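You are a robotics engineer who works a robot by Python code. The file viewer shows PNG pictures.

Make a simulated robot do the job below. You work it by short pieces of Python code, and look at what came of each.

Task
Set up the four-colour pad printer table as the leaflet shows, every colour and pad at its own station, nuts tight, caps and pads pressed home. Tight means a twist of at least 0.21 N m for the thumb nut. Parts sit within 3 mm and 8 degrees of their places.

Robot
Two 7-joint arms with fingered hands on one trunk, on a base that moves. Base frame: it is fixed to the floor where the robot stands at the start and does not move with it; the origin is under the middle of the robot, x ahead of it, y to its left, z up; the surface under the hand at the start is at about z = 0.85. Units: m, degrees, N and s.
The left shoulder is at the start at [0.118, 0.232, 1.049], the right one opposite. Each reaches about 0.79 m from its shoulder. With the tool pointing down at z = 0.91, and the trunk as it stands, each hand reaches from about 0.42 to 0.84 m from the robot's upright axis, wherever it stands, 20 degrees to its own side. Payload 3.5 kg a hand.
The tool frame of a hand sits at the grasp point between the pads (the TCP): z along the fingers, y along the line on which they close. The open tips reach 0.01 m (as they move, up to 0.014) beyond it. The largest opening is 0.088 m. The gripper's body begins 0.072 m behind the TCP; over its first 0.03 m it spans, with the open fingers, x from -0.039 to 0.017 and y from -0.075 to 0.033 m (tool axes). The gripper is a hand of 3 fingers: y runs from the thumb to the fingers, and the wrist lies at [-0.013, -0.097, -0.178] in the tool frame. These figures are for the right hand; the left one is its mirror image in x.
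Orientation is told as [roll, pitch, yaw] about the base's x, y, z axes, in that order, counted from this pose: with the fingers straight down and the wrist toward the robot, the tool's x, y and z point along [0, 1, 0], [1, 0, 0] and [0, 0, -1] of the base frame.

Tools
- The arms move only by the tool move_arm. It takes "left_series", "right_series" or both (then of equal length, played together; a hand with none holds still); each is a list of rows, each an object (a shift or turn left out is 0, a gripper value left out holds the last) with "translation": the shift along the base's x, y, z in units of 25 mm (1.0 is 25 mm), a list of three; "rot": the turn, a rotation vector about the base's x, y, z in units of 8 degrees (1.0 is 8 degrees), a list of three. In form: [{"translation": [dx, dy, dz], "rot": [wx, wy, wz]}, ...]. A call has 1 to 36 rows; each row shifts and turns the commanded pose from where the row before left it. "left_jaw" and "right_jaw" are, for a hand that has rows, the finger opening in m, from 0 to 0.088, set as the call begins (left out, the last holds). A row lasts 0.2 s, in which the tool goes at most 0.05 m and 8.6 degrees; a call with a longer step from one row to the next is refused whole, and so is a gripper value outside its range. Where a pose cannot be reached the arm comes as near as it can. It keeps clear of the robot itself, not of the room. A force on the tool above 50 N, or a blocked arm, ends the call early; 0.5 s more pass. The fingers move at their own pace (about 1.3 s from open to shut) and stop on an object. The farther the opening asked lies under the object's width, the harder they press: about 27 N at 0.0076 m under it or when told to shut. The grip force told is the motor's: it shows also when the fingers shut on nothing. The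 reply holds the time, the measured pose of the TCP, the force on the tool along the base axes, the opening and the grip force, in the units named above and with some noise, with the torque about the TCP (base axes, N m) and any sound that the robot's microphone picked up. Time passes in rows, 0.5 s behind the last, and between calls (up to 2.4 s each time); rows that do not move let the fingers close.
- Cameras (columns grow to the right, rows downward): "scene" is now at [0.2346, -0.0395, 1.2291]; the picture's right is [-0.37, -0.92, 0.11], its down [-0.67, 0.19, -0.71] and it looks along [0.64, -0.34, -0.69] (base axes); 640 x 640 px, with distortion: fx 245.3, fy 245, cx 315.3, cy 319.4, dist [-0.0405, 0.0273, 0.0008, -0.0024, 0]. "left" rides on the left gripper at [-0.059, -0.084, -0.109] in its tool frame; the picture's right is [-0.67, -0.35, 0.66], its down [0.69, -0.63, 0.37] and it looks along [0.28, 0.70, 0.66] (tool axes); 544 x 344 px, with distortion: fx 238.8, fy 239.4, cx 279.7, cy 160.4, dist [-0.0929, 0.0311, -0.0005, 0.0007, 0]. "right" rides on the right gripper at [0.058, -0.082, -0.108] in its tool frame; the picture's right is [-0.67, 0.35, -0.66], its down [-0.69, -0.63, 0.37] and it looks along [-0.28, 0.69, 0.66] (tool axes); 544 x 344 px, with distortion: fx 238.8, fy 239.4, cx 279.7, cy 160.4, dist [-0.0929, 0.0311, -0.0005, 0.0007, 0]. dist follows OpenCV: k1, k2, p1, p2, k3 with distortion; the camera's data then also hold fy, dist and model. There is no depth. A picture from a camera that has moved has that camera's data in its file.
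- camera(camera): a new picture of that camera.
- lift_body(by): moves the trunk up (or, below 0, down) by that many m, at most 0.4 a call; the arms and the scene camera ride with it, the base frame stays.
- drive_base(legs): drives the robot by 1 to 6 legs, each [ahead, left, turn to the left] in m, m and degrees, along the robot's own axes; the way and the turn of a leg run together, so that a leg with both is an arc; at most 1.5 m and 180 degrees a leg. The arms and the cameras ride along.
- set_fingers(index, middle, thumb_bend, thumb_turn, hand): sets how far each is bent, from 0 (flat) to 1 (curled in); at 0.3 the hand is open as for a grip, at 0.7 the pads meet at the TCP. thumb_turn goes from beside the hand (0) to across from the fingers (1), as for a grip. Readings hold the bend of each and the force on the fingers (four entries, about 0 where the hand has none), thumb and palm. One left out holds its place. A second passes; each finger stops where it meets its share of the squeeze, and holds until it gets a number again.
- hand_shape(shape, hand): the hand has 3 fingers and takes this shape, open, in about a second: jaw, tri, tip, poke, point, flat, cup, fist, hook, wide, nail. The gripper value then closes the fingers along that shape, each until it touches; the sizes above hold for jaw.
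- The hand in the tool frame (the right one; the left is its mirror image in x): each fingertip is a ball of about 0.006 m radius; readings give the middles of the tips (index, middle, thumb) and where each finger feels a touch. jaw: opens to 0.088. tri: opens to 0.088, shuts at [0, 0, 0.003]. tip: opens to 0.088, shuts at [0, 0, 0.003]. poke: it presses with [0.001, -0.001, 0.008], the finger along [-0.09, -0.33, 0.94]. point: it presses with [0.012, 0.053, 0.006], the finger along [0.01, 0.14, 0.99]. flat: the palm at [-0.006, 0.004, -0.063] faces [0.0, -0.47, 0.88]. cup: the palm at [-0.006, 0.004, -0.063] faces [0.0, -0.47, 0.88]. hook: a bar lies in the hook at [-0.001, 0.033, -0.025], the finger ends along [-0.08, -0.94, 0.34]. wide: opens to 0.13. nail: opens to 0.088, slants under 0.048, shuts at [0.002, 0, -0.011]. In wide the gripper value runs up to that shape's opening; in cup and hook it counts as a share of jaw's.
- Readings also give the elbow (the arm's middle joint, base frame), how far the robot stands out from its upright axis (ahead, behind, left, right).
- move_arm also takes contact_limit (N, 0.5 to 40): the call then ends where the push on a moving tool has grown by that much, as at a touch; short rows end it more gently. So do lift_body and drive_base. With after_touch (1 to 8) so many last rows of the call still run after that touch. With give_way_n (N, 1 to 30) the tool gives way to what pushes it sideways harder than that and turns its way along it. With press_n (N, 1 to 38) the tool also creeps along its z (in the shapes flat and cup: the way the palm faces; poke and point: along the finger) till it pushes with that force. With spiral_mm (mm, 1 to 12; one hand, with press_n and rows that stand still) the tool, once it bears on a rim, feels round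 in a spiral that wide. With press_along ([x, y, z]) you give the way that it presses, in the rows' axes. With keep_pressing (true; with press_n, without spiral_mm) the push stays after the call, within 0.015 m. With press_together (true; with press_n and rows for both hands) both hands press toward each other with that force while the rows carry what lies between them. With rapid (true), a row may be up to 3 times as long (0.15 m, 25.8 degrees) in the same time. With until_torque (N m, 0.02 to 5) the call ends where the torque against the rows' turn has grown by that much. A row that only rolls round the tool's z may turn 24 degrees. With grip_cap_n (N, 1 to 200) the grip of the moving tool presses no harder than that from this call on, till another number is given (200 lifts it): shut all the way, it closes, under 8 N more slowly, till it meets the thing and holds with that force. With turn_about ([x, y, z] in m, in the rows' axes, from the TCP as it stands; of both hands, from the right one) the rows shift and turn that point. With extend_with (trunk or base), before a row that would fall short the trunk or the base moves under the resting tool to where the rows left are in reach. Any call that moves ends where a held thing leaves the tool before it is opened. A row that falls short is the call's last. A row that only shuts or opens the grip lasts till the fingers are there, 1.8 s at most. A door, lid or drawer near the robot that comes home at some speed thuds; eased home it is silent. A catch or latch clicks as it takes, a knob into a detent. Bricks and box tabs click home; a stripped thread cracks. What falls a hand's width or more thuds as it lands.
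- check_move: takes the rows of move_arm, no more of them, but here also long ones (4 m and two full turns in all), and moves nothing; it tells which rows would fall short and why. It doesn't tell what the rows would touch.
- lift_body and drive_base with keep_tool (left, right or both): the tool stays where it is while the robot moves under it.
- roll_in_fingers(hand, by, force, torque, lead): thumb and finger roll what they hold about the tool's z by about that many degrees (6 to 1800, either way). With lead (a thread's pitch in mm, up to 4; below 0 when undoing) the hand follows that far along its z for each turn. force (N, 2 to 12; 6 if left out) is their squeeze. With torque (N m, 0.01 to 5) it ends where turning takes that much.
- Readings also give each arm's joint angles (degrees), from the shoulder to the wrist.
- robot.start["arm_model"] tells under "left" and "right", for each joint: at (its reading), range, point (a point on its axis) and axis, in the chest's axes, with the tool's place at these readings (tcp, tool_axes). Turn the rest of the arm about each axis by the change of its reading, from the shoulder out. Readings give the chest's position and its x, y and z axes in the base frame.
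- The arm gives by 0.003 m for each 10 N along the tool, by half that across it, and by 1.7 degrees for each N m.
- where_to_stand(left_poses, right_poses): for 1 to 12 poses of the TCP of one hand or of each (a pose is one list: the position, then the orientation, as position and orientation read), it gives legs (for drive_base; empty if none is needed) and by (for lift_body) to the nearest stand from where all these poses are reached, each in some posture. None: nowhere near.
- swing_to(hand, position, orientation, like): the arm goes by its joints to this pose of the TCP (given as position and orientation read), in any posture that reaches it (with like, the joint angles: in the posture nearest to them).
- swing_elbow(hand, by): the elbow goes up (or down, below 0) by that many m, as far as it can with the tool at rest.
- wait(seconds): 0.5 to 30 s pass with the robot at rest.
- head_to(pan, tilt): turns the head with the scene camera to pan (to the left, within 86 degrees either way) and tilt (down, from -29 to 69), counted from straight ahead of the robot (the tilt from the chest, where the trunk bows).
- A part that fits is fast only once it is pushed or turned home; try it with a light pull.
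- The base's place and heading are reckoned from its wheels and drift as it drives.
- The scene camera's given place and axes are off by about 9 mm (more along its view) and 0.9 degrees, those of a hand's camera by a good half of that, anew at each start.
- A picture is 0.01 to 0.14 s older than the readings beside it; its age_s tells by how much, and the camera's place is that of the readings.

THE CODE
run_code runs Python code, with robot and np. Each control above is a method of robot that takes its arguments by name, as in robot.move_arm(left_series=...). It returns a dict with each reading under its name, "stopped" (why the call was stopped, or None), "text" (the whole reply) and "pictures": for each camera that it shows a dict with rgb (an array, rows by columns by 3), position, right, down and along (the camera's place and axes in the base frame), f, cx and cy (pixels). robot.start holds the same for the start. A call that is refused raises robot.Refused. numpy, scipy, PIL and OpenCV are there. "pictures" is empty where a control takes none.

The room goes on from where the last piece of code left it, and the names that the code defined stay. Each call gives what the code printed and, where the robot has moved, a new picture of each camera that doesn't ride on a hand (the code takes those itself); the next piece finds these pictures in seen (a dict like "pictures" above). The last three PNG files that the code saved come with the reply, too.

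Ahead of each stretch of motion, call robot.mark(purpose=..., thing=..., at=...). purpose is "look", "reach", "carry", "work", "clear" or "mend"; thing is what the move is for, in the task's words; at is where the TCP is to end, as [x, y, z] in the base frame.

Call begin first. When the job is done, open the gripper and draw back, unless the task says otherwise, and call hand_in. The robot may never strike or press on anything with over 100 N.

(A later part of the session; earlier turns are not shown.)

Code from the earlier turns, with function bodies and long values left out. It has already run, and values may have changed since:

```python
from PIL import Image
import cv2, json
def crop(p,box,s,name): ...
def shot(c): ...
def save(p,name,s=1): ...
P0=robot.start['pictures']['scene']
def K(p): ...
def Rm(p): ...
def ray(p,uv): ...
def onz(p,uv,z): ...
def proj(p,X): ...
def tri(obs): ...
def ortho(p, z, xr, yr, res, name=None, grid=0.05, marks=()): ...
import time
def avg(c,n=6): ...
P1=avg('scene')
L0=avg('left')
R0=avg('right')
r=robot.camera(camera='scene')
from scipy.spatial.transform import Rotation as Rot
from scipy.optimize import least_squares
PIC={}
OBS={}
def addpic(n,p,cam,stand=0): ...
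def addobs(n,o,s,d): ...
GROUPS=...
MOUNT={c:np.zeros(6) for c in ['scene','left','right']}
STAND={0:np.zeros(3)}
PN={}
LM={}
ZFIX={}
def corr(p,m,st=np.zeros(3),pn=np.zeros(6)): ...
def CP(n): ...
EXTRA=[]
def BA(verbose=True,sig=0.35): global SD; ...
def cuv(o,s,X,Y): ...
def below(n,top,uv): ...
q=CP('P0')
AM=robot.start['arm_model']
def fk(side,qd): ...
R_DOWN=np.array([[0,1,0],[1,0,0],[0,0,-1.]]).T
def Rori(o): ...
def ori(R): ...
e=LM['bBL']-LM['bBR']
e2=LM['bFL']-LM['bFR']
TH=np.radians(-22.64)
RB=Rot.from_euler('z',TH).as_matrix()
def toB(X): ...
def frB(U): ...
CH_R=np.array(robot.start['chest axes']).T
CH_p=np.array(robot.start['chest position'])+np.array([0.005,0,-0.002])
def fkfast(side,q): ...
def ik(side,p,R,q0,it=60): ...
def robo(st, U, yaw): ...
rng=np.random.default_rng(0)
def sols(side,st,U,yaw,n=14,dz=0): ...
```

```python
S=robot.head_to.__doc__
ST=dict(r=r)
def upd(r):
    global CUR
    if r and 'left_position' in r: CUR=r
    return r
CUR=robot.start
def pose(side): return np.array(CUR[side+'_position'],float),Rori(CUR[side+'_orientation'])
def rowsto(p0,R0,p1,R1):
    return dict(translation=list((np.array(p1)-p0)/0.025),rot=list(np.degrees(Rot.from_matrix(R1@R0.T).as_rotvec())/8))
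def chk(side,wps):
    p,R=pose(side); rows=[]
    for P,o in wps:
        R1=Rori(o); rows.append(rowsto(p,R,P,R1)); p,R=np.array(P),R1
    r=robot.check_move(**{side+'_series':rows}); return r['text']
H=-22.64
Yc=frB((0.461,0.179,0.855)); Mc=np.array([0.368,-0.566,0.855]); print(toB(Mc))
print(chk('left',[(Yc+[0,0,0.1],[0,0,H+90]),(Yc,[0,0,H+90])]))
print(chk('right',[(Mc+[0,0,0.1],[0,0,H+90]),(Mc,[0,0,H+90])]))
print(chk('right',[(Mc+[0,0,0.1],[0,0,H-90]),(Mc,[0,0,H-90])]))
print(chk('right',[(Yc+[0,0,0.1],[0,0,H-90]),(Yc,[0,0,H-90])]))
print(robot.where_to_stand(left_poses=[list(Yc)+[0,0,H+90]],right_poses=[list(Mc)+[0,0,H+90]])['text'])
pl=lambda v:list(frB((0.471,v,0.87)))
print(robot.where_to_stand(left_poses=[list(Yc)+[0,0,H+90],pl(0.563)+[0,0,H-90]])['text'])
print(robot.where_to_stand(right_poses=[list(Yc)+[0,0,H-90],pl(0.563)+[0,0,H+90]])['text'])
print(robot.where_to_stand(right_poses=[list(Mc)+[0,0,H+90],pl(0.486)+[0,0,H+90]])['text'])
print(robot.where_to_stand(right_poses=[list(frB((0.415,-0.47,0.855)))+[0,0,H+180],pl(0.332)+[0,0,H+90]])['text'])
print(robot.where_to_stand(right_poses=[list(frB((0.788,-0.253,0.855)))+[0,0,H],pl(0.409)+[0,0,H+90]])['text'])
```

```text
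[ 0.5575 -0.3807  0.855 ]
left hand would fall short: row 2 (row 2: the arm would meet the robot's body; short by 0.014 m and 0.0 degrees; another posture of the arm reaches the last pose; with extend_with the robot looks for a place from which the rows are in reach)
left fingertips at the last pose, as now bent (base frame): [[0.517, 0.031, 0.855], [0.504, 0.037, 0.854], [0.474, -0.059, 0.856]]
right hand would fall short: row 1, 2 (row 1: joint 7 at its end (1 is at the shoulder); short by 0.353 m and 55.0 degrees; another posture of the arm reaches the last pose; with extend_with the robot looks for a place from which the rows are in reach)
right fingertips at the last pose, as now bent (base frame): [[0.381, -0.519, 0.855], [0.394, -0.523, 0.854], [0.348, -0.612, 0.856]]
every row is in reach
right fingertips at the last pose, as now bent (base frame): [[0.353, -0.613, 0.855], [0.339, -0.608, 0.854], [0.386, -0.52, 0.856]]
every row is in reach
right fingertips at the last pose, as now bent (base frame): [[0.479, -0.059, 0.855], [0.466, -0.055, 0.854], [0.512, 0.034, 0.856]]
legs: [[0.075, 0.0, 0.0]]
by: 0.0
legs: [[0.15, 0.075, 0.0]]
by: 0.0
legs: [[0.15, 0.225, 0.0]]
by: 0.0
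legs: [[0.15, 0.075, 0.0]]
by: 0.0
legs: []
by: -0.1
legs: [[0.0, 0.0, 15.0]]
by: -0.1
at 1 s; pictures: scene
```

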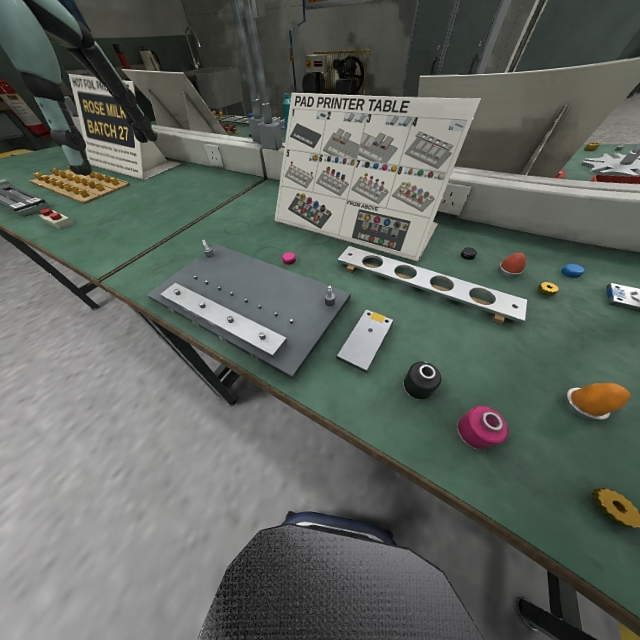

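```python
q=CP('P0'); qr=CP('R0')
for k,uv,z in [('cupB',cuv((420,270),6,578,733),0.894),('padO',cuv((250,250),6,880,712),0.851),('padG',cuv((250,250),6,1178,676),0.851),('padR',cuv((250,250),6,483,185),0.851),('padW',cuv((250,250),6,1231,285),0.851)]:
    print(k,toB(onz(q,uv,z)))
for k,uv,z in [('padO',cuv((40,150),4,646,579),0.851),('padR',cuv((200,90),6,420,520),0.851),('padW',cuv((40,150),4,1155,610),0.851)]:
    print(k,toB(onz(qr,uv,z)))
for k,uv in dict(M_a=(308,382),M_b=(441,394),M_c=(626,660),M_d=(466,652),K_a=(745,818),K_b=(893,1018),K_h1=(1140,875),K_h2=(1275,1010)).items():
    print(k,toB(onz(q,cuv((420,270),6,*uv),0.8512)))
print(toB(onz(q,cuv((420,270),6,930,632),0.843)),toB(onz(q,cuv((420,270),6,355,5),0.843)))
def reach(st,side,lst):
    P=[]
    for U,yaw in lst:
        p,y=robo(st,U,yaw); P.append([float(v) for v in p]+[0,0,float((y+180)%360-180)])
    r=robot.where_to_stand(**{side+'_poses':P}); return r
t=time.time()
r=reach((0.05,0.2,20),'right',[((0.461,0.179,0.855),-90)]); print(r,time.time()-t)
```

```text
cupB [ 0.4412 -0.3234  0.894 ]
padO [ 0.5086 -0.1424  0.851 ]
padG [ 0.5298 -0.2545  0.851 ]
padR [ 0.7898 -0.0259  0.851 ]
padW [ 0.7598 -0.3762  0.851 ]
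padO [ 0.5062 -0.1415  0.851 ]
padR [ 0.7909 -0.0247  0.851 ]
padW [ 0.7577 -0.376   0.851 ]
M_a [ 0.62   -0.3547  0.8512]
M_b [ 0.6183 -0.4107  0.8512]
M_c [ 0.4967 -0.4079  0.8512]
M_d [ 0.4965 -0.3499  0.8512]
K_a [ 0.4411 -0.4089  0.8512]
K_b [ 0.3837 -0.4077  0.8512]
K_h1 [ 0.4309 -0.524   0.8512]
K_h2 [ 0.3941 -0.5232  0.8512]
[ 0.5221 -0.5467  0.843 ] [ 0.9361 -0.5464  0.843 ]
{'stopped': None, 'text': 'legs: []\nby: 0.0', 'legs': [], 'by': 0.0, 'pictures': {}} 0.21124958992004395
at 1 s; pictures: scene
```

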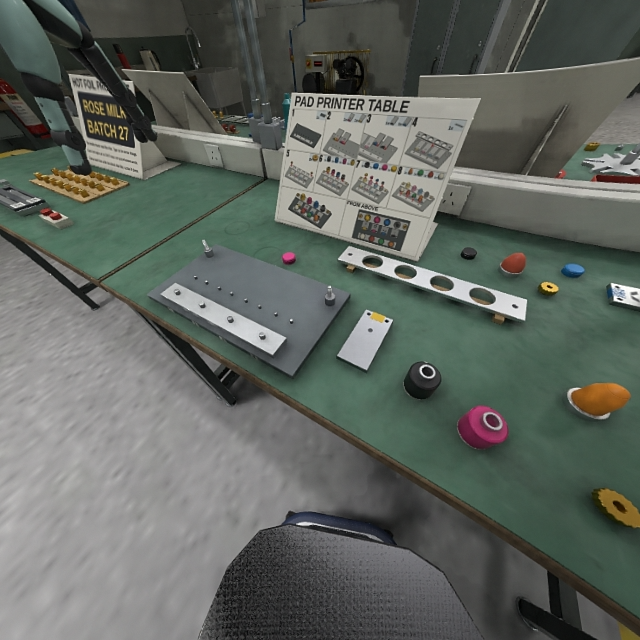

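```python
TASK={'Yp':((0.461,0.179,0.855),-90),'Y1':((0.471,0.563,0.868),90),'Mp':((0.558,-0.381,0.855),88),'M2':((0.471,0.486,0.868),90),
'Bp':((0.788,-0.253,0.855),0),'B3':((0.471,0.409,0.868),90),'Kp':((0.412,-0.469,0.855),180),'K4':((0.471,0.332,0.868),90),
'Rp':((0.655,0.135,0.86),0),'Rs':((0.497,0.447,0.88),0),'n1':((0.384,-0.154,0.855),0),'n2':((0.749,-0.094,0.855),0),'sL':((0.497,0.618,0.89),55),'sR':((0.497,0.275,0.89),30),
'cK':((0.418,0.07,0.88),30),'cM':((0.39,-0.018,0.88),30),'cY':((0.402,-0.236,0.88),0),'cB':((0.441,-0.323,0.88),-20),'c1':((0.497,0.563,0.9),45),
'kB':((0.836,-0.135,0.855),-10),'kY':((0.673,-0.256,0.855),-20),'pW':((0.759,-0.376,0.86),-30),'g1':((0.36,0.563,0.89),60),'g4':((0.36,0.332,0.89),60)}
def okr(st,side,U,yaw):
    r=reach(st,side,[(U,yaw)]); return r.get('legs')==[] and abs(r.get('by') or 0)<1e-6
t=time.time()
for st in [(0.06,0.13,22),(0.06,0.2,22),(0.06,0.26,22),(0.06,0.2,35),(0.06,0.25,10),(0.0,0.2,22)]:
    print(st,[k for k,(U,y) in TASK.items() if not okr(st,'right',U,y)],round(time.time()-t))
```

```text
(0.06, 0.13, 22) ['Y1', 'Mp', 'M2', 'Bp', 'Kp', 'Rs', 'n1', 'sL', 'cK', 'cM', 'cY', 'c1', 'kB', 'pW', 'g1'] 6
(0.06, 0.2, 22) ['Y1', 'Mp', 'Bp', 'Kp', 'n1', 'sL', 'cK', 'cM', 'c1', 'kB', 'pW', 'g4'] 12
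(0.06, 0.26, 22) ['Mp', 'Bp', 'Kp', 'sL', 'cK', 'cM', 'kB', 'pW', 'g4'] 17
(0.06, 0.2, 35) ['Mp', 'Bp', 'Kp', 'sL', 'sR', 'cK', 'cM', 'kB', 'pW', 'g4'] 23
(0.06, 0.25, 10) ['Y1', 'Mp', 'Bp', 'Kp', 'n1', 'sL', 'cK', 'cM', 'c1', 'kB', 'pW', 'g4'] 30
(0.0, 0.2, 22) ['Y1', 'Mp', 'Bp', 'Kp', 'n1', 'n2', 'sL', 'cK', 'cM', 'c1', 'kB', 'pW'] 37
at 1 s; pictures: scene
```

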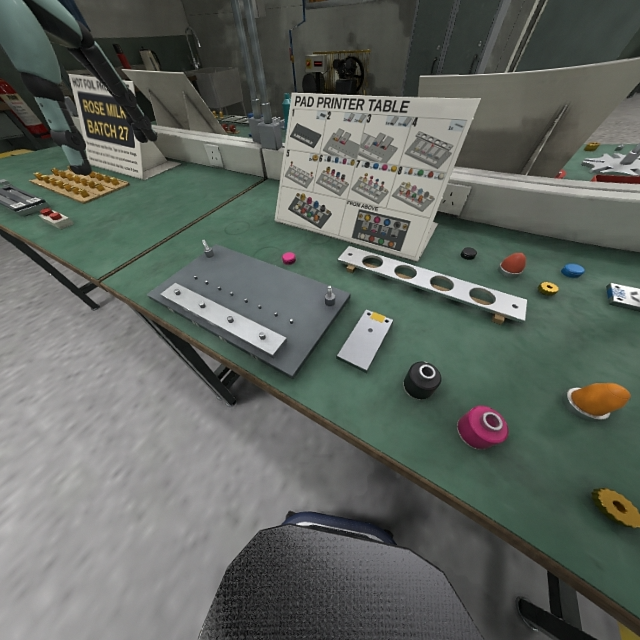

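```python
st=(0.06,0.13,22)
for k in ['Y1','Mp','M2','Bp','Kp','Rs','n1','cK','cY','kB','pW']:
    U,y=TASK[k]; p,yy=robo(st,U,y)
    r=reach(st,'right',[(U,y)])
    s=sols('right',st,U,y,n=10)
    print(k,p,yy,repr(r['text']),len(s), max([x[2] for x in s]) if s else None)
    print('     ',chk('right',[(p+[0,0,0.1],[0,0,yy]),(p,[0,0,yy])]).split('\n')[0])
```

```text
Y1 [0.5433 0.2475 0.868 ] 68 'legs: [[0.075, 0.075, 0.0]]\nby: 0.0' 7 27.0
      right hand would fall short: row 1, 2 (row 1: joint 7 at its end (1 is at the shoulder); short by 0.079 m and 11.0 degrees; another posture of the arm reaches the last pose; with extend_with the robot looks for a place from which the rows are in reach)
Mp [ 0.2703 -0.6603  0.855 ] 66 'legs: [[0.0, -0.075, 0.0]]\nby: 0.0' 6 27.0
      right hand would fall short: row 1, 2 (row 1: joint 7 at its end (1 is at the shoulder); short by 0.45 m and 56.0 degrees; another posture of the arm reaches the last pose; with extend_with the robot looks for a place from which the rows are in reach)
M2 [0.5144 0.1761 0.868 ] 68 'legs: []\nby: -0.1' 7 46.0
      right hand would fall short: row 1, 2 (row 1: joint 7 at its end (1 is at the shoulder); short by 0.04 m and 6.0 degrees; another posture of the arm reaches the last pose; with extend_with the robot looks for a place from which the rows are in reach)
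Bp [ 0.5315 -0.6278  0.855 ] -22 'legs: []\nby: -0.1' 4 40.0
      right hand would fall short: row 1, 2 (row 1: joint 7 at its end (1 is at the shoulder); short by 0.107 m and 4.0 degrees; another posture of the arm reaches the last pose; with extend_with the robot looks for a place from which the rows are in reach)
Kp [ 0.102  -0.6872  0.855 ] 158 'legs: [[0.0, -0.075, 0.0]]\nby: 0.0' 8 14.0
      right hand would fall short: row 1, 2 (row 1: joint 7 at its end (1 is at the shoulder); short by 0.565 m and 143.0 degrees; another posture of the arm reaches the last pose; with extend_with the robot looks for a place from which the rows are in reach)
Rs [0.5239 0.1302 0.88  ] -22 'legs: [[0.0, 0.075, 0.0]]\nby: 0.0' 4 32.0
      every row is in reach
n1 [ 0.194  -0.3847  0.855 ] -22 'legs: []\nby: 0.2' 0 None
      right hand would fall short: row 1, 2 (row 1: joint 2, 4 at its end (1 is at the shoulder); short by 0.191 m and 11.0 degrees; the last pose is in reach with the trunk moved by 0.15 m; with extend_with the robot looks for a place from which the rows are in reach)
cK [ 0.3095 -0.1897  0.88  ] 8 'legs: []\nby: 0.2' 0 None
      right hand would fall short: row 1, 2 (row 1: joint 4 at its end (1 is at the shoulder); short by 0.088 m and 4.0 degrees; the last pose is in reach with the trunk moved by 0.2 m; with extend_with the robot looks for a place from which the rows are in reach)
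cY [ 0.18   -0.4675  0.88  ] -22 'legs: []\nby: -0.1' 0 None
      right hand would fall short: row 1, 2 (row 1: joint 2, 4 at its end (1 is at the shoulder); short by 0.181 m and 9.0 degrees; the last pose is in reach with the trunk moved by -0.1 m; with extend_with the robot looks for a place from which the rows are in reach)
kB [ 0.6202 -0.5364  0.855 ] -32 'legs: []\nby: -0.1' 6 34.0
      every row is in reach
pW [ 0.4586 -0.731   0.86  ] -52 'legs: [[0.0, -0.075, 0.0]]\nby: 0.0' 6 35.0
      every row is in reach
at 1 s; pictures: scene
```

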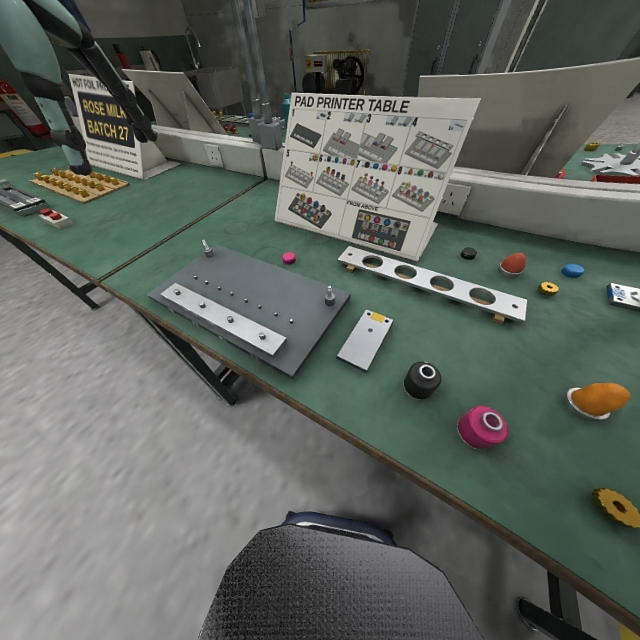

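```python
def chkB(st,side,lst,show=False):
    w=[]
    for U,y in lst:
        p,yy=robo(st,U,y); w.append((p,[0,0,yy]))
    return chk(side,w).split('\n')[0]
for st in [(0,0,22.6),(0.04,0,22.6),(0.06,0.03,22.6),(0,-0.08,22.6),(0,-0.15,22.6),(0,-0.1,0),(0,-0.2,0),(0.04,-0.05,10),(0,-0.3,0)]:
    print(st,chkB(st,'left',[((0.461,0.179,0.95),90),((0.461,0.179,0.85),90)]))
for st in [(0,0.45,0),(0.0,0.3,0),(0.04,0.15,22),(0.0,0.25,22),(0.0,0.15,0)]:
    print(st,chkB(st,'left',[((0.471,0.563,0.95),-90),((0.471,0.563,0.86),-90),((0.471,0.486,0.86),-90),((0.471,0.332,0.86),-90)]))
```

```text
(0, 0, 22.6) left hand would fall short: row 2 (row 2: the arm would meet the robot's body; short by 0.019 m and 0.0 degrees; another posture of the arm reaches the last pose; with extend_with the robot looks for a place from which the rows are in reach)
(0.04, 0, 22.6) left hand would fall short: row 2 (row 2: the arm would meet the robot's body; short by 0.005 m and 0.0 degrees; another posture of the arm reaches the last pose; with extend_with the robot looks for a place from which the rows are in reach)
(0.06, 0.03, 22.6) left hand would fall short: row 1, 2 (row 1: the arm would meet the robot's body; short by 0.012 m and 2.0 degrees; another posture of the arm reaches the last pose; with extend_with the robot looks for a place from which the rows are in reach)
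(0, -0.08, 22.6) every row is in reach
(0, -0.15, 22.6) every row is in reach
(0, -0.1, 0) left hand would fall short: row 1, 2 (row 1: joint 3, 7 at its end (1 is at the shoulder); short by 0.011 m and 5.0 degrees; another posture of the arm reaches the last pose; with extend_with the robot looks for a place from which the rows are in reach)
(0, -0.2, 0) left hand would fall short: row 1, 2 (row 1: joint 3, 7 at its end (1 is at the shoulder); short by 0.004 m and 2.0 degrees; another posture of the arm reaches the last pose; with extend_with the robot looks for a place from which the rows are in reach)
(0.04, -0.05, 10) every row is in reach
(0, -0.3, 0) every row is in reach
(0, 0.45, 0) every row is in reach
(0.0, 0.3, 0) every row is in reach
(0.04, 0.15, 22) every row is in reach
(0.0, 0.25, 22) every row is in reach
(0.0, 0.15, 0) left hand would fall short: row 1 (row 1: joint 5 at its end (1 is at the shoulder); short by 0.018 m and 7.0 degrees; another posture of the arm reaches the last pose; with extend_with the robot looks for a place from which the rows are in reach)
at 1 s; pictures: scene
```

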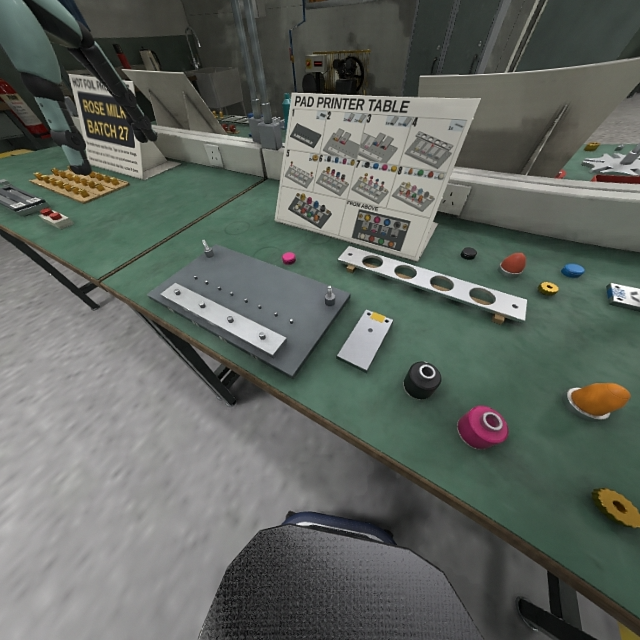

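```python
def best(side,st,U,yaw,n=60,sg=None,zmin=0.98):
    s=sols(side,st,U,yaw,n=n); out={}
    for q,el,m in s:
        if el[2]<zmin: continue
        key=(int(np.sign(q[5])),int(np.sign(q[4])),int(np.sign(q[6])))
        if key not in out or m>out[key][2]: out[key]=(q,el,m)
    return out
Sa=(0.042,-0.1015,22.64); S1=(0.05,0.14,22.64)
for st,k in [(Sa,'Mp'),(S1,'M2'),(S1,'Bp'),(S1,'B3'),(S1,'Kp'),(S1,'K4'),(S1,'Rp'),(S1,'Rs'),(S1,'n2'),(S1,'sR')]:
    print(k)
    for key,v in sorted(best('right',st,*TASK[k]).items()): print('   ',key,v)
```

```text
Mp
    (-1, -1, -1) (array([  22.,  134.,  -50.,  109., -162.,  -60.,  -98.]), array([ 0.13, -0.47,  1.22]), np.float64(2.0))
    (-1, 1, -1) (array([ 135.,  133., -128.,  109.,  150.,  -82.,  -50.]), array([ 0.06, -0.53,  1.07]), np.float64(14.0))
    (1, -1, 1) (array([ 60., 127., -75., 110., -38.,  63.,  67.]), array([ 0.09, -0.5 ,  1.17]), np.float64(20.0))
    (1, 1, -1) (array([112.,  27., 114., 110.,  18., 158., -66.]), array([ 0.42, -0.28,  1.08]), np.float64(6.0))
M2
    (-1, -1, -1) (array([ 148.,   12., -134.,   83., -162.,  -17.,  -43.]), array([ 0.35, -0.11,  1.22]), np.float64(2.0))
    (-1, 1, -1) (array([ 143.,   17., -126.,   83.,  162.,  -18.,  -13.]), array([ 0.37, -0.14,  1.2 ]), np.float64(2.0))
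    (-1, 1, 1) (array([119.,  26., -92.,  84., 107., -46.,  30.]), array([ 0.42, -0.21,  1.11]), np.float64(49.0))
    (1, -1, 1) (array([ 146.,   14., -131.,   83.,   -4.,   17.,  139.]), array([ 0.35, -0.12,  1.21]), np.float64(16.0))
    (1, 1, 1) (array([ 150.,   10., -138.,   83.,   23.,   19.,  117.]), array([ 0.34, -0.1 ,  1.22]), np.float64(9.0))
Bp
    (-1, -1, -1) (array([ -36.,  138.,  -10.,   69., -162.,  -25.,  -32.]), array([ 0.24, -0.46,  1.17]), np.float64(2.0))
    (-1, 1, -1) (array([-35., 129.,   3.,  69., 162., -26.,  -7.]), array([ 0.22, -0.48,  1.16]), np.float64(2.0))
    (-1, 1, 1) (array([ 36., 104., -36.,  75., 112., -48.,  27.]), array([ 0.17, -0.53,  1.09]), np.float64(43.0))
B3
    (-1, -1, -1) (array([ 151.,   24., -135.,  102., -153.,   -8.,  -63.]), array([ 0.34, -0.17,  1.25]), np.float64(11.0))
    (-1, 1, -1) (array([ 148.,   28., -131.,  102.,  162.,   -8.,  -21.]), array([ 0.36, -0.19,  1.24]), np.float64(2.0))
    (-1, 1, 1) (array([ 91.,  33., -59., 103.,  93., -79.,  42.]), array([ 0.42, -0.29,  0.99]), np.float64(41.0))
    (1, -1, -1) (array([ 128.,   38., -105.,  103.,  -94.,   32., -161.]), array([ 0.4 , -0.26,  1.17]), np.float64(11.0))
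    (1, -1, 1) (array([ 147.,   28., -130.,  102.,  -26.,    8.,  158.]), array([ 0.36, -0.19,  1.24]), np.float64(14.0))
    (1, 1, 1) (array([ 149.,   26., -133.,  102.,    3.,    7.,  132.]), array([ 0.35, -0.18,  1.24]), np.float64(14.0))
Kp
    (-1, -1, 1) (array([  74.,   59.,  110.,   77.,  -72., -118.,  117.]), array([ 0.31, -0.47,  0.98]), np.float64(37.0))
    (-1, 1, -1) (array([ 123.,  141., -122.,   75.,  152., -157., -135.]), array([ 0.01, -0.51,  1.07]), np.float64(6.0))
    (1, -1, -1) (array([ 51., 129., -98.,  77., -86., 104., -64.]), array([ 0.09, -0.5 ,  1.18]), np.float64(18.0))
K4
    (-1, -1, -1) (array([ 152.,   37., -138.,  118., -121.,   -2., -107.]), array([ 0.34, -0.24,  1.26]), np.float64(9.0))
    (-1, 1, -1) (array([ 151.,   39., -136.,  118.,  142.,   -1.,  -11.]), array([ 0.34, -0.25,  1.26]), np.float64(11.0))
    (-1, 1, 1) (array([ 96.,  52., -70., 118.,  94., -65.,  43.]), array([ 0.4 , -0.36,  1.04]), np.float64(26.0))
    (1, -1, -1) (array([ 125.,   53., -104.,  118., -105.,   35., -158.]), array([ 0.38, -0.34,  1.16]), np.float64(14.0))
    (1, -1, 1) (array([ 151.,   38., -136.,  118.,  -20.,    1.,  150.]), array([ 0.34, -0.25,  1.26]), np.float64(11.0))
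    (1, 1, 1) (array([ 152.,   38., -137.,  118.,   32.,    1.,   98.]), array([ 0.34, -0.24,  1.26]), np.float64(10.0))
Rp
    (-1, 1, 1) (array([ 132.,   71., -123.,  120.,   83.,  -73.,  127.]), array([ 0.32, -0.42,  1.18]), np.float64(24.0))
    (1, -1, -1) (array([ 131.,   72., -123.,  120., -138.,   73.,  -94.]), array([ 0.32, -0.42,  1.18]), np.float64(24.0))
Rs
    (-1, 1, 1) (array([ 136.,   13., -105.,   81.,  116.,  -93.,  145.]), array([ 0.38, -0.12,  1.17]), np.float64(27.0))
    (1, -1, -1) (array([ 134.,   13., -103.,   81., -122.,   95.,  -91.]), array([ 0.38, -0.12,  1.16]), np.float64(36.0))
    (1, 1, -1) (array([  99.,    7.,  -58.,   80.,  154.,  153., -145.]), array([ 0.41, -0.14,  0.99]), np.float64(10.0))
n2
    (-1, 1, 1) (array([ 35.,  95., -21., 102.,  86., -71.,  71.]), array([ 0.18, -0.53,  1.05]), np.float64(42.0))
    (1, -1, -1) (array([ 107.,  104., -106.,  104., -124.,   54., -135.]), array([ 0.19, -0.52,  1.12]), np.float64(37.0))
sR
    (-1, 1, 1) (array([  94.,   49.,  -62.,  131.,   97., -121.,  131.]), array([ 0.4 , -0.36,  1.03]), np.float64(13.0))
    (1, -1, -1) (array([ 156.,   42., -129.,  130., -126.,   51.,  -75.]), array([ 0.32, -0.26,  1.28]), np.float64(14.0))
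at 1 s; pictures: none, as the robot has not moved
```

```python
from scipy.spatial.transform import Slerp
def brief(r,sides=('left','right')):
    print('t',r.get('time_s'),'stopped:',r.get('stopped'))
    for s in sides:
        if s+'_position' in r:
            print(s[0].upper(),'pos',r[s+'_position'],'B',toB(r[s+'_position']).round(4),'ori',r[s+'_orientation'],'F',r[s+'_contact_force'],'T',r[s+'_wrist_torque'],'w',r[s+'_width'],'grip',r[s+'_finger_force'])
            print('   q',r[s+'_joint angles'],'elbow',r[s+'_elbow'],'ff',r[s+'_finger forces'])
    known=('time_s','left_','right_','trunk travel','robot x','stands out','chest','head pan')
    for l in r['text'].split('\n'):
        if not l.startswith(known): print('  >>',l)
def path(p0,R0,wps,vmax=0.04,wmax=8.0,rad=0.04,n=None,ease=True):
    # wps: list of (pos,R or None); returns rows; corners rounded
    P=[np.array(p0,float)]+[np.array(w[0],float) for w in wps]; Rs=[R0]
    for w in wps: Rs.append(Rs[-1] if w[1] is None else w[1])
    rv=[Rot.from_matrix(Rs[i+1]@Rs[i].T).as_rotvec() for i in range(len(wps))]
    L=[max(np.linalg.norm(P[i+1]-P[i]),1e-9) for i in range(len(wps))]
    def at(i,f): return P[i]+(P[i+1]-P[i])*f, Rot.from_rotvec(rv[i]*f)*Rot.from_matrix(Rs[i])
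    D=[]
    m=len(wps); a=[0]*m; b=[1]*m
    for i in range(m-1):
        r_=min(rad,0.45*L[i],0.45*L[i+1]); b[i]=1-r_/L[i]; a[i+1]=r_/L[i+1]
    for i in range(m):
        for f in np.linspace(a[i],b[i],40): D.append(at(i,f))
        if i<m-1:
            for t in np.linspace(0,1,22)[1:-1]:
                A=at(i,b[i]+(1-b[i])*t); B=at(i+1,a[i+1]*t)
                D.append((A[0]*(1-t)+B[0]*t, Rot.from_rotvec((B[1]*A[1].inv()).as_rotvec()*t)*A[1]))
    PP=np.array([d[0] for d in D]); RR=Rot.concatenate([d[1] for d in D])
    ds=np.maximum(np.linalg.norm(np.diff(PP,axis=0),axis=1)/vmax,np.degrees((RR[1:]*RR[:-1].inv()).magnitude())/wmax)+1e-9
    s=np.r_[0,np.cumsum(ds)]; tot=s[-1]
    def prof(N):
        w=np.ones(N)
        if ease and N>=4: w[0]=w[-1]=0.4; w[1]=w[-2]=0.8
        return w
    N=n
    if N is None:
        N=1
        while prof(N).sum()<tot-1e-6: N+=1
    w=prof(N); ss=np.r_[0,np.cumsum(w)]/w.sum()*tot; ss[-1]=tot
    Pq=np.stack([np.interp(ss,s,PP[:,k]) for k in range(3)],1); Rq=Slerp(s,RR)(np.clip(ss,0,tot))
    return [dict(translation=[float(v) for v in (Pq[i+1]-Pq[i])/0.025],rot=[float(v) for v in np.degrees((Rq[i+1]*Rq[i].inv()).as_rotvec())/8]) for i in range(N)]
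ZERO=dict(translation=[0,0,0],rot=[0,0,0])
def plan(left=None,right=None,**kw):
    W={s:w for s,w in (('left',left),('right',right)) if w}
    rows={s:path(*pose(s),w,**kw) for s,w in W.items()}
    N=max(len(v) for v in rows.values()); kw=dict(kw); kw['n']=N
    return {s+'_series':path(*pose(s),w,**kw) for s,w in W.items()}
def go(left=None,right=None,vmax=0.04,wmax=8.0,rad=0.04,check=True,ease=True,quiet=False,**kw):
    a=plan(left,right,vmax=vmax,wmax=wmax,rad=rad,ease=ease)
    if check:
        t=robot.check_move(**a)['text']
        if 'fall short' in t: print('NOT MOVED:',t); return None
    r=upd(robot.move_arm(**a,**kw))
    if not quiet: brief(r,[s for s,w in (('left',left),('right',right)) if w])
    return r
def RY(y,roll=0,pitch=0): return Rori([roll,pitch,y+H])
robot.mark(purpose='reach',thing='yellow and magenta plates',at=[float(v) for v in Yc+[0,0,0.09]])
r=upd(robot.drive_base(legs=[[0,-0.11,0]])); print(r['text'])
r=upd(robot.head_to(pan=-25,tilt=40))
```

```text
time_s: 3.2
left_position: [0.4917, 0.1566, 1.1507]
left_orientation: [0.0, 0.1, -0.2]
left_contact_force: [0.3, -0.1, 0.1]
left_wrist_torque: [0.0, -0.01, -0.02]
left_width: 0.0876
left_finger_force: 0.0
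left_shape: jaw
left_bend: [0.3, 0.3, 0.3, 0.97]
left_finger forces: [0.0, 0.0, 0.1, 0.1, 0.0, 0.1]
left_fingertips: [[-0.0047, 0.049, 0.0022], [0.0089, 0.0494, 0.0028], [-0.0003, -0.0503, 0.0012]]
left_joint angles: [115.2, 87.0, -47.5, 107.2, 137.7, -126.0, 93.4]
left_elbow: [0.26, 0.3603, 1.1621]
right_position: [0.4214, -0.3131, 1.1746]
right_orientation: [-0.1, 0.3, -0.1]
right_contact_force: [-0.3, 0.6, -0.2]
right_wrist_torque: [0.01, 0.0, -0.04]
right_width: 0.0877
right_finger_force: 0.1
right_shape: jaw
right_bend: [0.3, 0.3, 0.3, 0.97]
right_finger forces: [0.1, 0.0, 0.0, 0.0, 0.1, 0.0]
right_fingertips: [[0.005, 0.0491, 0.0021], [-0.0094, 0.0502, 0.0027], [0.0004, -0.0506, 0.001]]
right_joint angles: [138.7, 84.5, -63.2, 115.5, -121.7, 128.3, -161.0]
right_elbow: [0.2466, -0.5684, 1.2131]
trunk travel left (down, up): [-0.125, 0.33]
robot x, y, heading: [-0.0006, -0.1115, -0.2]
stands out: [0.556, 0.238, 0.544, 0.518]
chest position: [0.0586, -0.112, 1.0382]
chest axes: [[0.9585, -0.0036, -0.2849], [0.0036, 1.0, -0.0004], [0.2849, -0.0007, 0.9586]]
head pan, tilt: [10.1, 35.0]
at 5 s; pictures: scene
```

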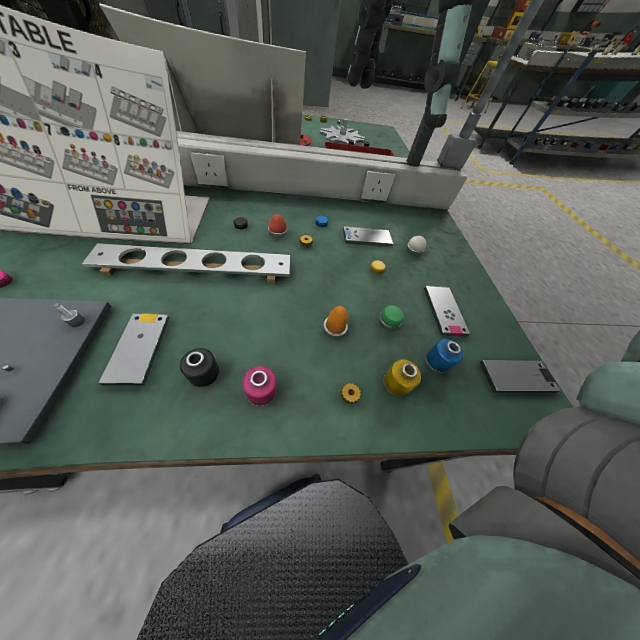

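```python
def rays(p,uv):
    n=cv2.undistortPointsIter(np.array(uv,float).reshape(-1,1,2),K(p),np.array(p['dist'],float),None,None,(3,50,1e-9))[:,0]
    return np.c_[n,np.ones(len(n))]@Rm(p)
def onzs(p,uv,z):
    d=rays(p,uv); o=np.array(p['position']); return o+d*((z-o[2])/d[:,2])[:,None]
def gray(p): return cv2.cvtColor(p['rgb'],cv2.COLOR_RGB2GRAY).astype(np.float32)
def track(n,keys=None,search=8,thr=0.85,hw=5,refs=None):
    q=CP(n); g=q['rgb'].astype(np.float32); h,w=g.shape[:2]; out={}; up=4
    for k in (keys or list(LM)):
        if k in GONE: continue
        X=LM[k]; uv=proj(q,X)[0]
        if not(4<uv[0]<w-5 and 4<uv[1]<h-5): continue
        d=X-q['position']; dist=np.linalg.norm(d); d/=dist; c=[]
        for m in (refs or MANUAL):
            if m!=n and k in OBS[m]:
                qm=CP(m); e=X-qm['position']; dm=np.linalg.norm(e); c.append((np.arccos(np.clip(d@e/dm,-1,1))+0.3*max(0,np.log(dm/dist)),m,qm,dm))
        if not c: continue
        _,m,qm,dm=min(c,key=lambda t:t[0]); hh=int(round(hw*max(1,dm/dist)))
        o=np.arange(-hh*up,hh*up+1)/up; UU,VV=np.meshgrid(uv[0]+o,uv[1]+o)
        um=proj(qm,onzs(q,np.c_[UU.ravel(),VV.ravel()],X[2]))+(np.array(OBS[m][k])-proj(qm,X)[0])
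        um=um.reshape(UU.shape+(2,)).astype(np.float32)
        T=cv2.remap(qm['rgb'].astype(np.float32),um[...,0],um[...,1],cv2.INTER_CUBIC,borderMode=cv2.BORDER_REPLICATE)
        o2=np.arange(-(hh+search)*up,(hh+search)*up+1)/up; U2,V2=np.meshgrid(uv[0]+o2,uv[1]+o2)
        I=cv2.remap(g,U2.astype(np.float32),V2.astype(np.float32),cv2.INTER_CUBIC,borderMode=cv2.BORDER_REPLICATE)
        M=cv2.matchTemplate(I,T,cv2.TM_CCOEFF_NORMED); _,mx,_,l=cv2.minMaxLoc(M)
        if mx>thr and 0<l[0]<M.shape[1]-1 and 0<l[1]<M.shape[0]-1:
            sx=(M[l[1],l[0]-1]-M[l[1],l[0]+1])/(2*(M[l[1],l[0]-1]-2*mx+M[l[1],l[0]+1])); sy=(M[l[1]-1,l[0]]-M[l[1]+1,l[0]])/(2*(M[l[1]-1,l[0]]-2*mx+M[l[1]+1,l[0]]))
            out[k]=(uv[0]+(l[0]+sx)/up-search,uv[1]+(l[1]+sy)/up-search)
    return out
GONE=set(); MANUAL=['P0','P1','L0','R0']
def show(n,box,s,name,pts=None,pred=True,lines=()):
    p=PIC[n]['p']; im=Image.fromarray(p['rgb']).crop(box); im=np.array(im.resize((int(im.width*s),int(im.height*s)),Image.LANCZOS))
    f=lambda uv:(int(round((uv[0]-box[0]+0.5)*s-0.5)),int(round((uv[1]-box[1]+0.5)*s-0.5)))
    for k,uv in (OBS[n] if pts is None else pts).items():
        cv2.drawMarker(im,f(uv),(255,0,0),0,9,1); cv2.putText(im,k,(f(uv)[0]+5,f(uv)[1]-5),0,0.4,(255,255,0),1)
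    for L in lines:
        uv=proj(CP(n),L)
        for a in uv:
            if a[0]>-1e3: cv2.circle(im,f(a),1,(255,0,0),-1)
    Image.fromarray(im).save(name)
STAND[1]=np.zeros(3); CS=1
def snap(n,cam,k=3): addpic(n,avg(cam,k),cam,CS); return PIC[n]['p']
snap('P2','scene');snap('L1','left');snap('R1','right')
for n in ['P2','L1','R1']:
    OBS[n]=track(n); print(n,list(OBS[n]))
BA()
show('P2',(290,200,580,420),5,'a.png')
show('R1',(0,0,544,344),2.8,'b.png')
show('L1',(200,0,544,344),4,'c.png')
```

```text
P2 ['B_a', 'B_b', 'B_c', 'B_d', 'Y_a', 'Y_b', 'Y_c', 'Y_d', 'Y_dot', 'Y_h1', 'Y_h2', 'bBR', 'bFR', 'capB', 'capK', 'capY', 'cupK', 'cupM', 'cupY', 'lf1', 'lf2', 'nut1', 'nut2', 'p8', 'rBL', 'rBR', 'rFL', 'rFR', 'rhL', 'rhR']
L1 ['Y_a', 'Y_b', 'Y_d', 'Y_dot', 'Y_h1', 'Y_h2', 'bBR', 'bFL', 'bFR', 'barBL', 'barBR', 'barFL', 'barFR', 'capM', 'g1', 'lf1', 'p4', 'p5', 'p6', 'p7', 'p8', 'rBL', 'rFL', 'rhL']
R1 ['B_a', 'B_b', 'Y_a', 'Y_b', 'Y_dot', 'Y_h1', 'Y_h2', 'bBR', 'capB', 'capK', 'cupM', 'lf1', 'lf2', 'nut1', 'nut2', 'rBL', 'rBR', 'rFL', 'rFR', 'rhL', 'rhR', 'sR']
scene [-2.6593 -1.8031 -2.2618] [0.2694 0.1805 1.1586] sd [1.1035 2.0274 2.2867] [0.1273 0.1579 0.1638]
left [0.2182 1.2812 0.995 ] [-0.389  -0.053   0.1328] sd [2.4217 1.8226 3.4234] [0.1978 0.195  0.1664]
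right [  4.0414   4.6483 -13.8827] [ 0.1825 -0.3484 -0.1327] sd [2.2514 1.8708 2.6944] [0.1729 0.196  0.1617]
stand 1 [-0.5014  0.2844] 0.022575544570089978
P0 rms 0.24 [] [-0.2  0.1  0. ] [-0.01  0.02 -0.04]
P1 rms 0.32 [] [ 0.1 -0.1  0. ] [-0.01 -0.01 -0.02]
L0 rms 0.19 [] [-0.2  0.   0. ] [0.   0.06 0.  ]
R0 rms 0.32 [] [ 0.3  0.  -0.3] [ 0.05  0.04 -0.03]
P2 rms 0.33 [] [ 0.1  0.1 -0.1] [ 0.03 -0.03  0.03]
L1 rms 0.17 [] [ 0.2  0.  -0.1] [ 0.02 -0.03  0.01]
R1 rms 0.25 [] [-0.3 -0.1  0.4] [-0.03 -0.02  0.06]
at 5 s; pictures: a.png, b.png, c.png
```

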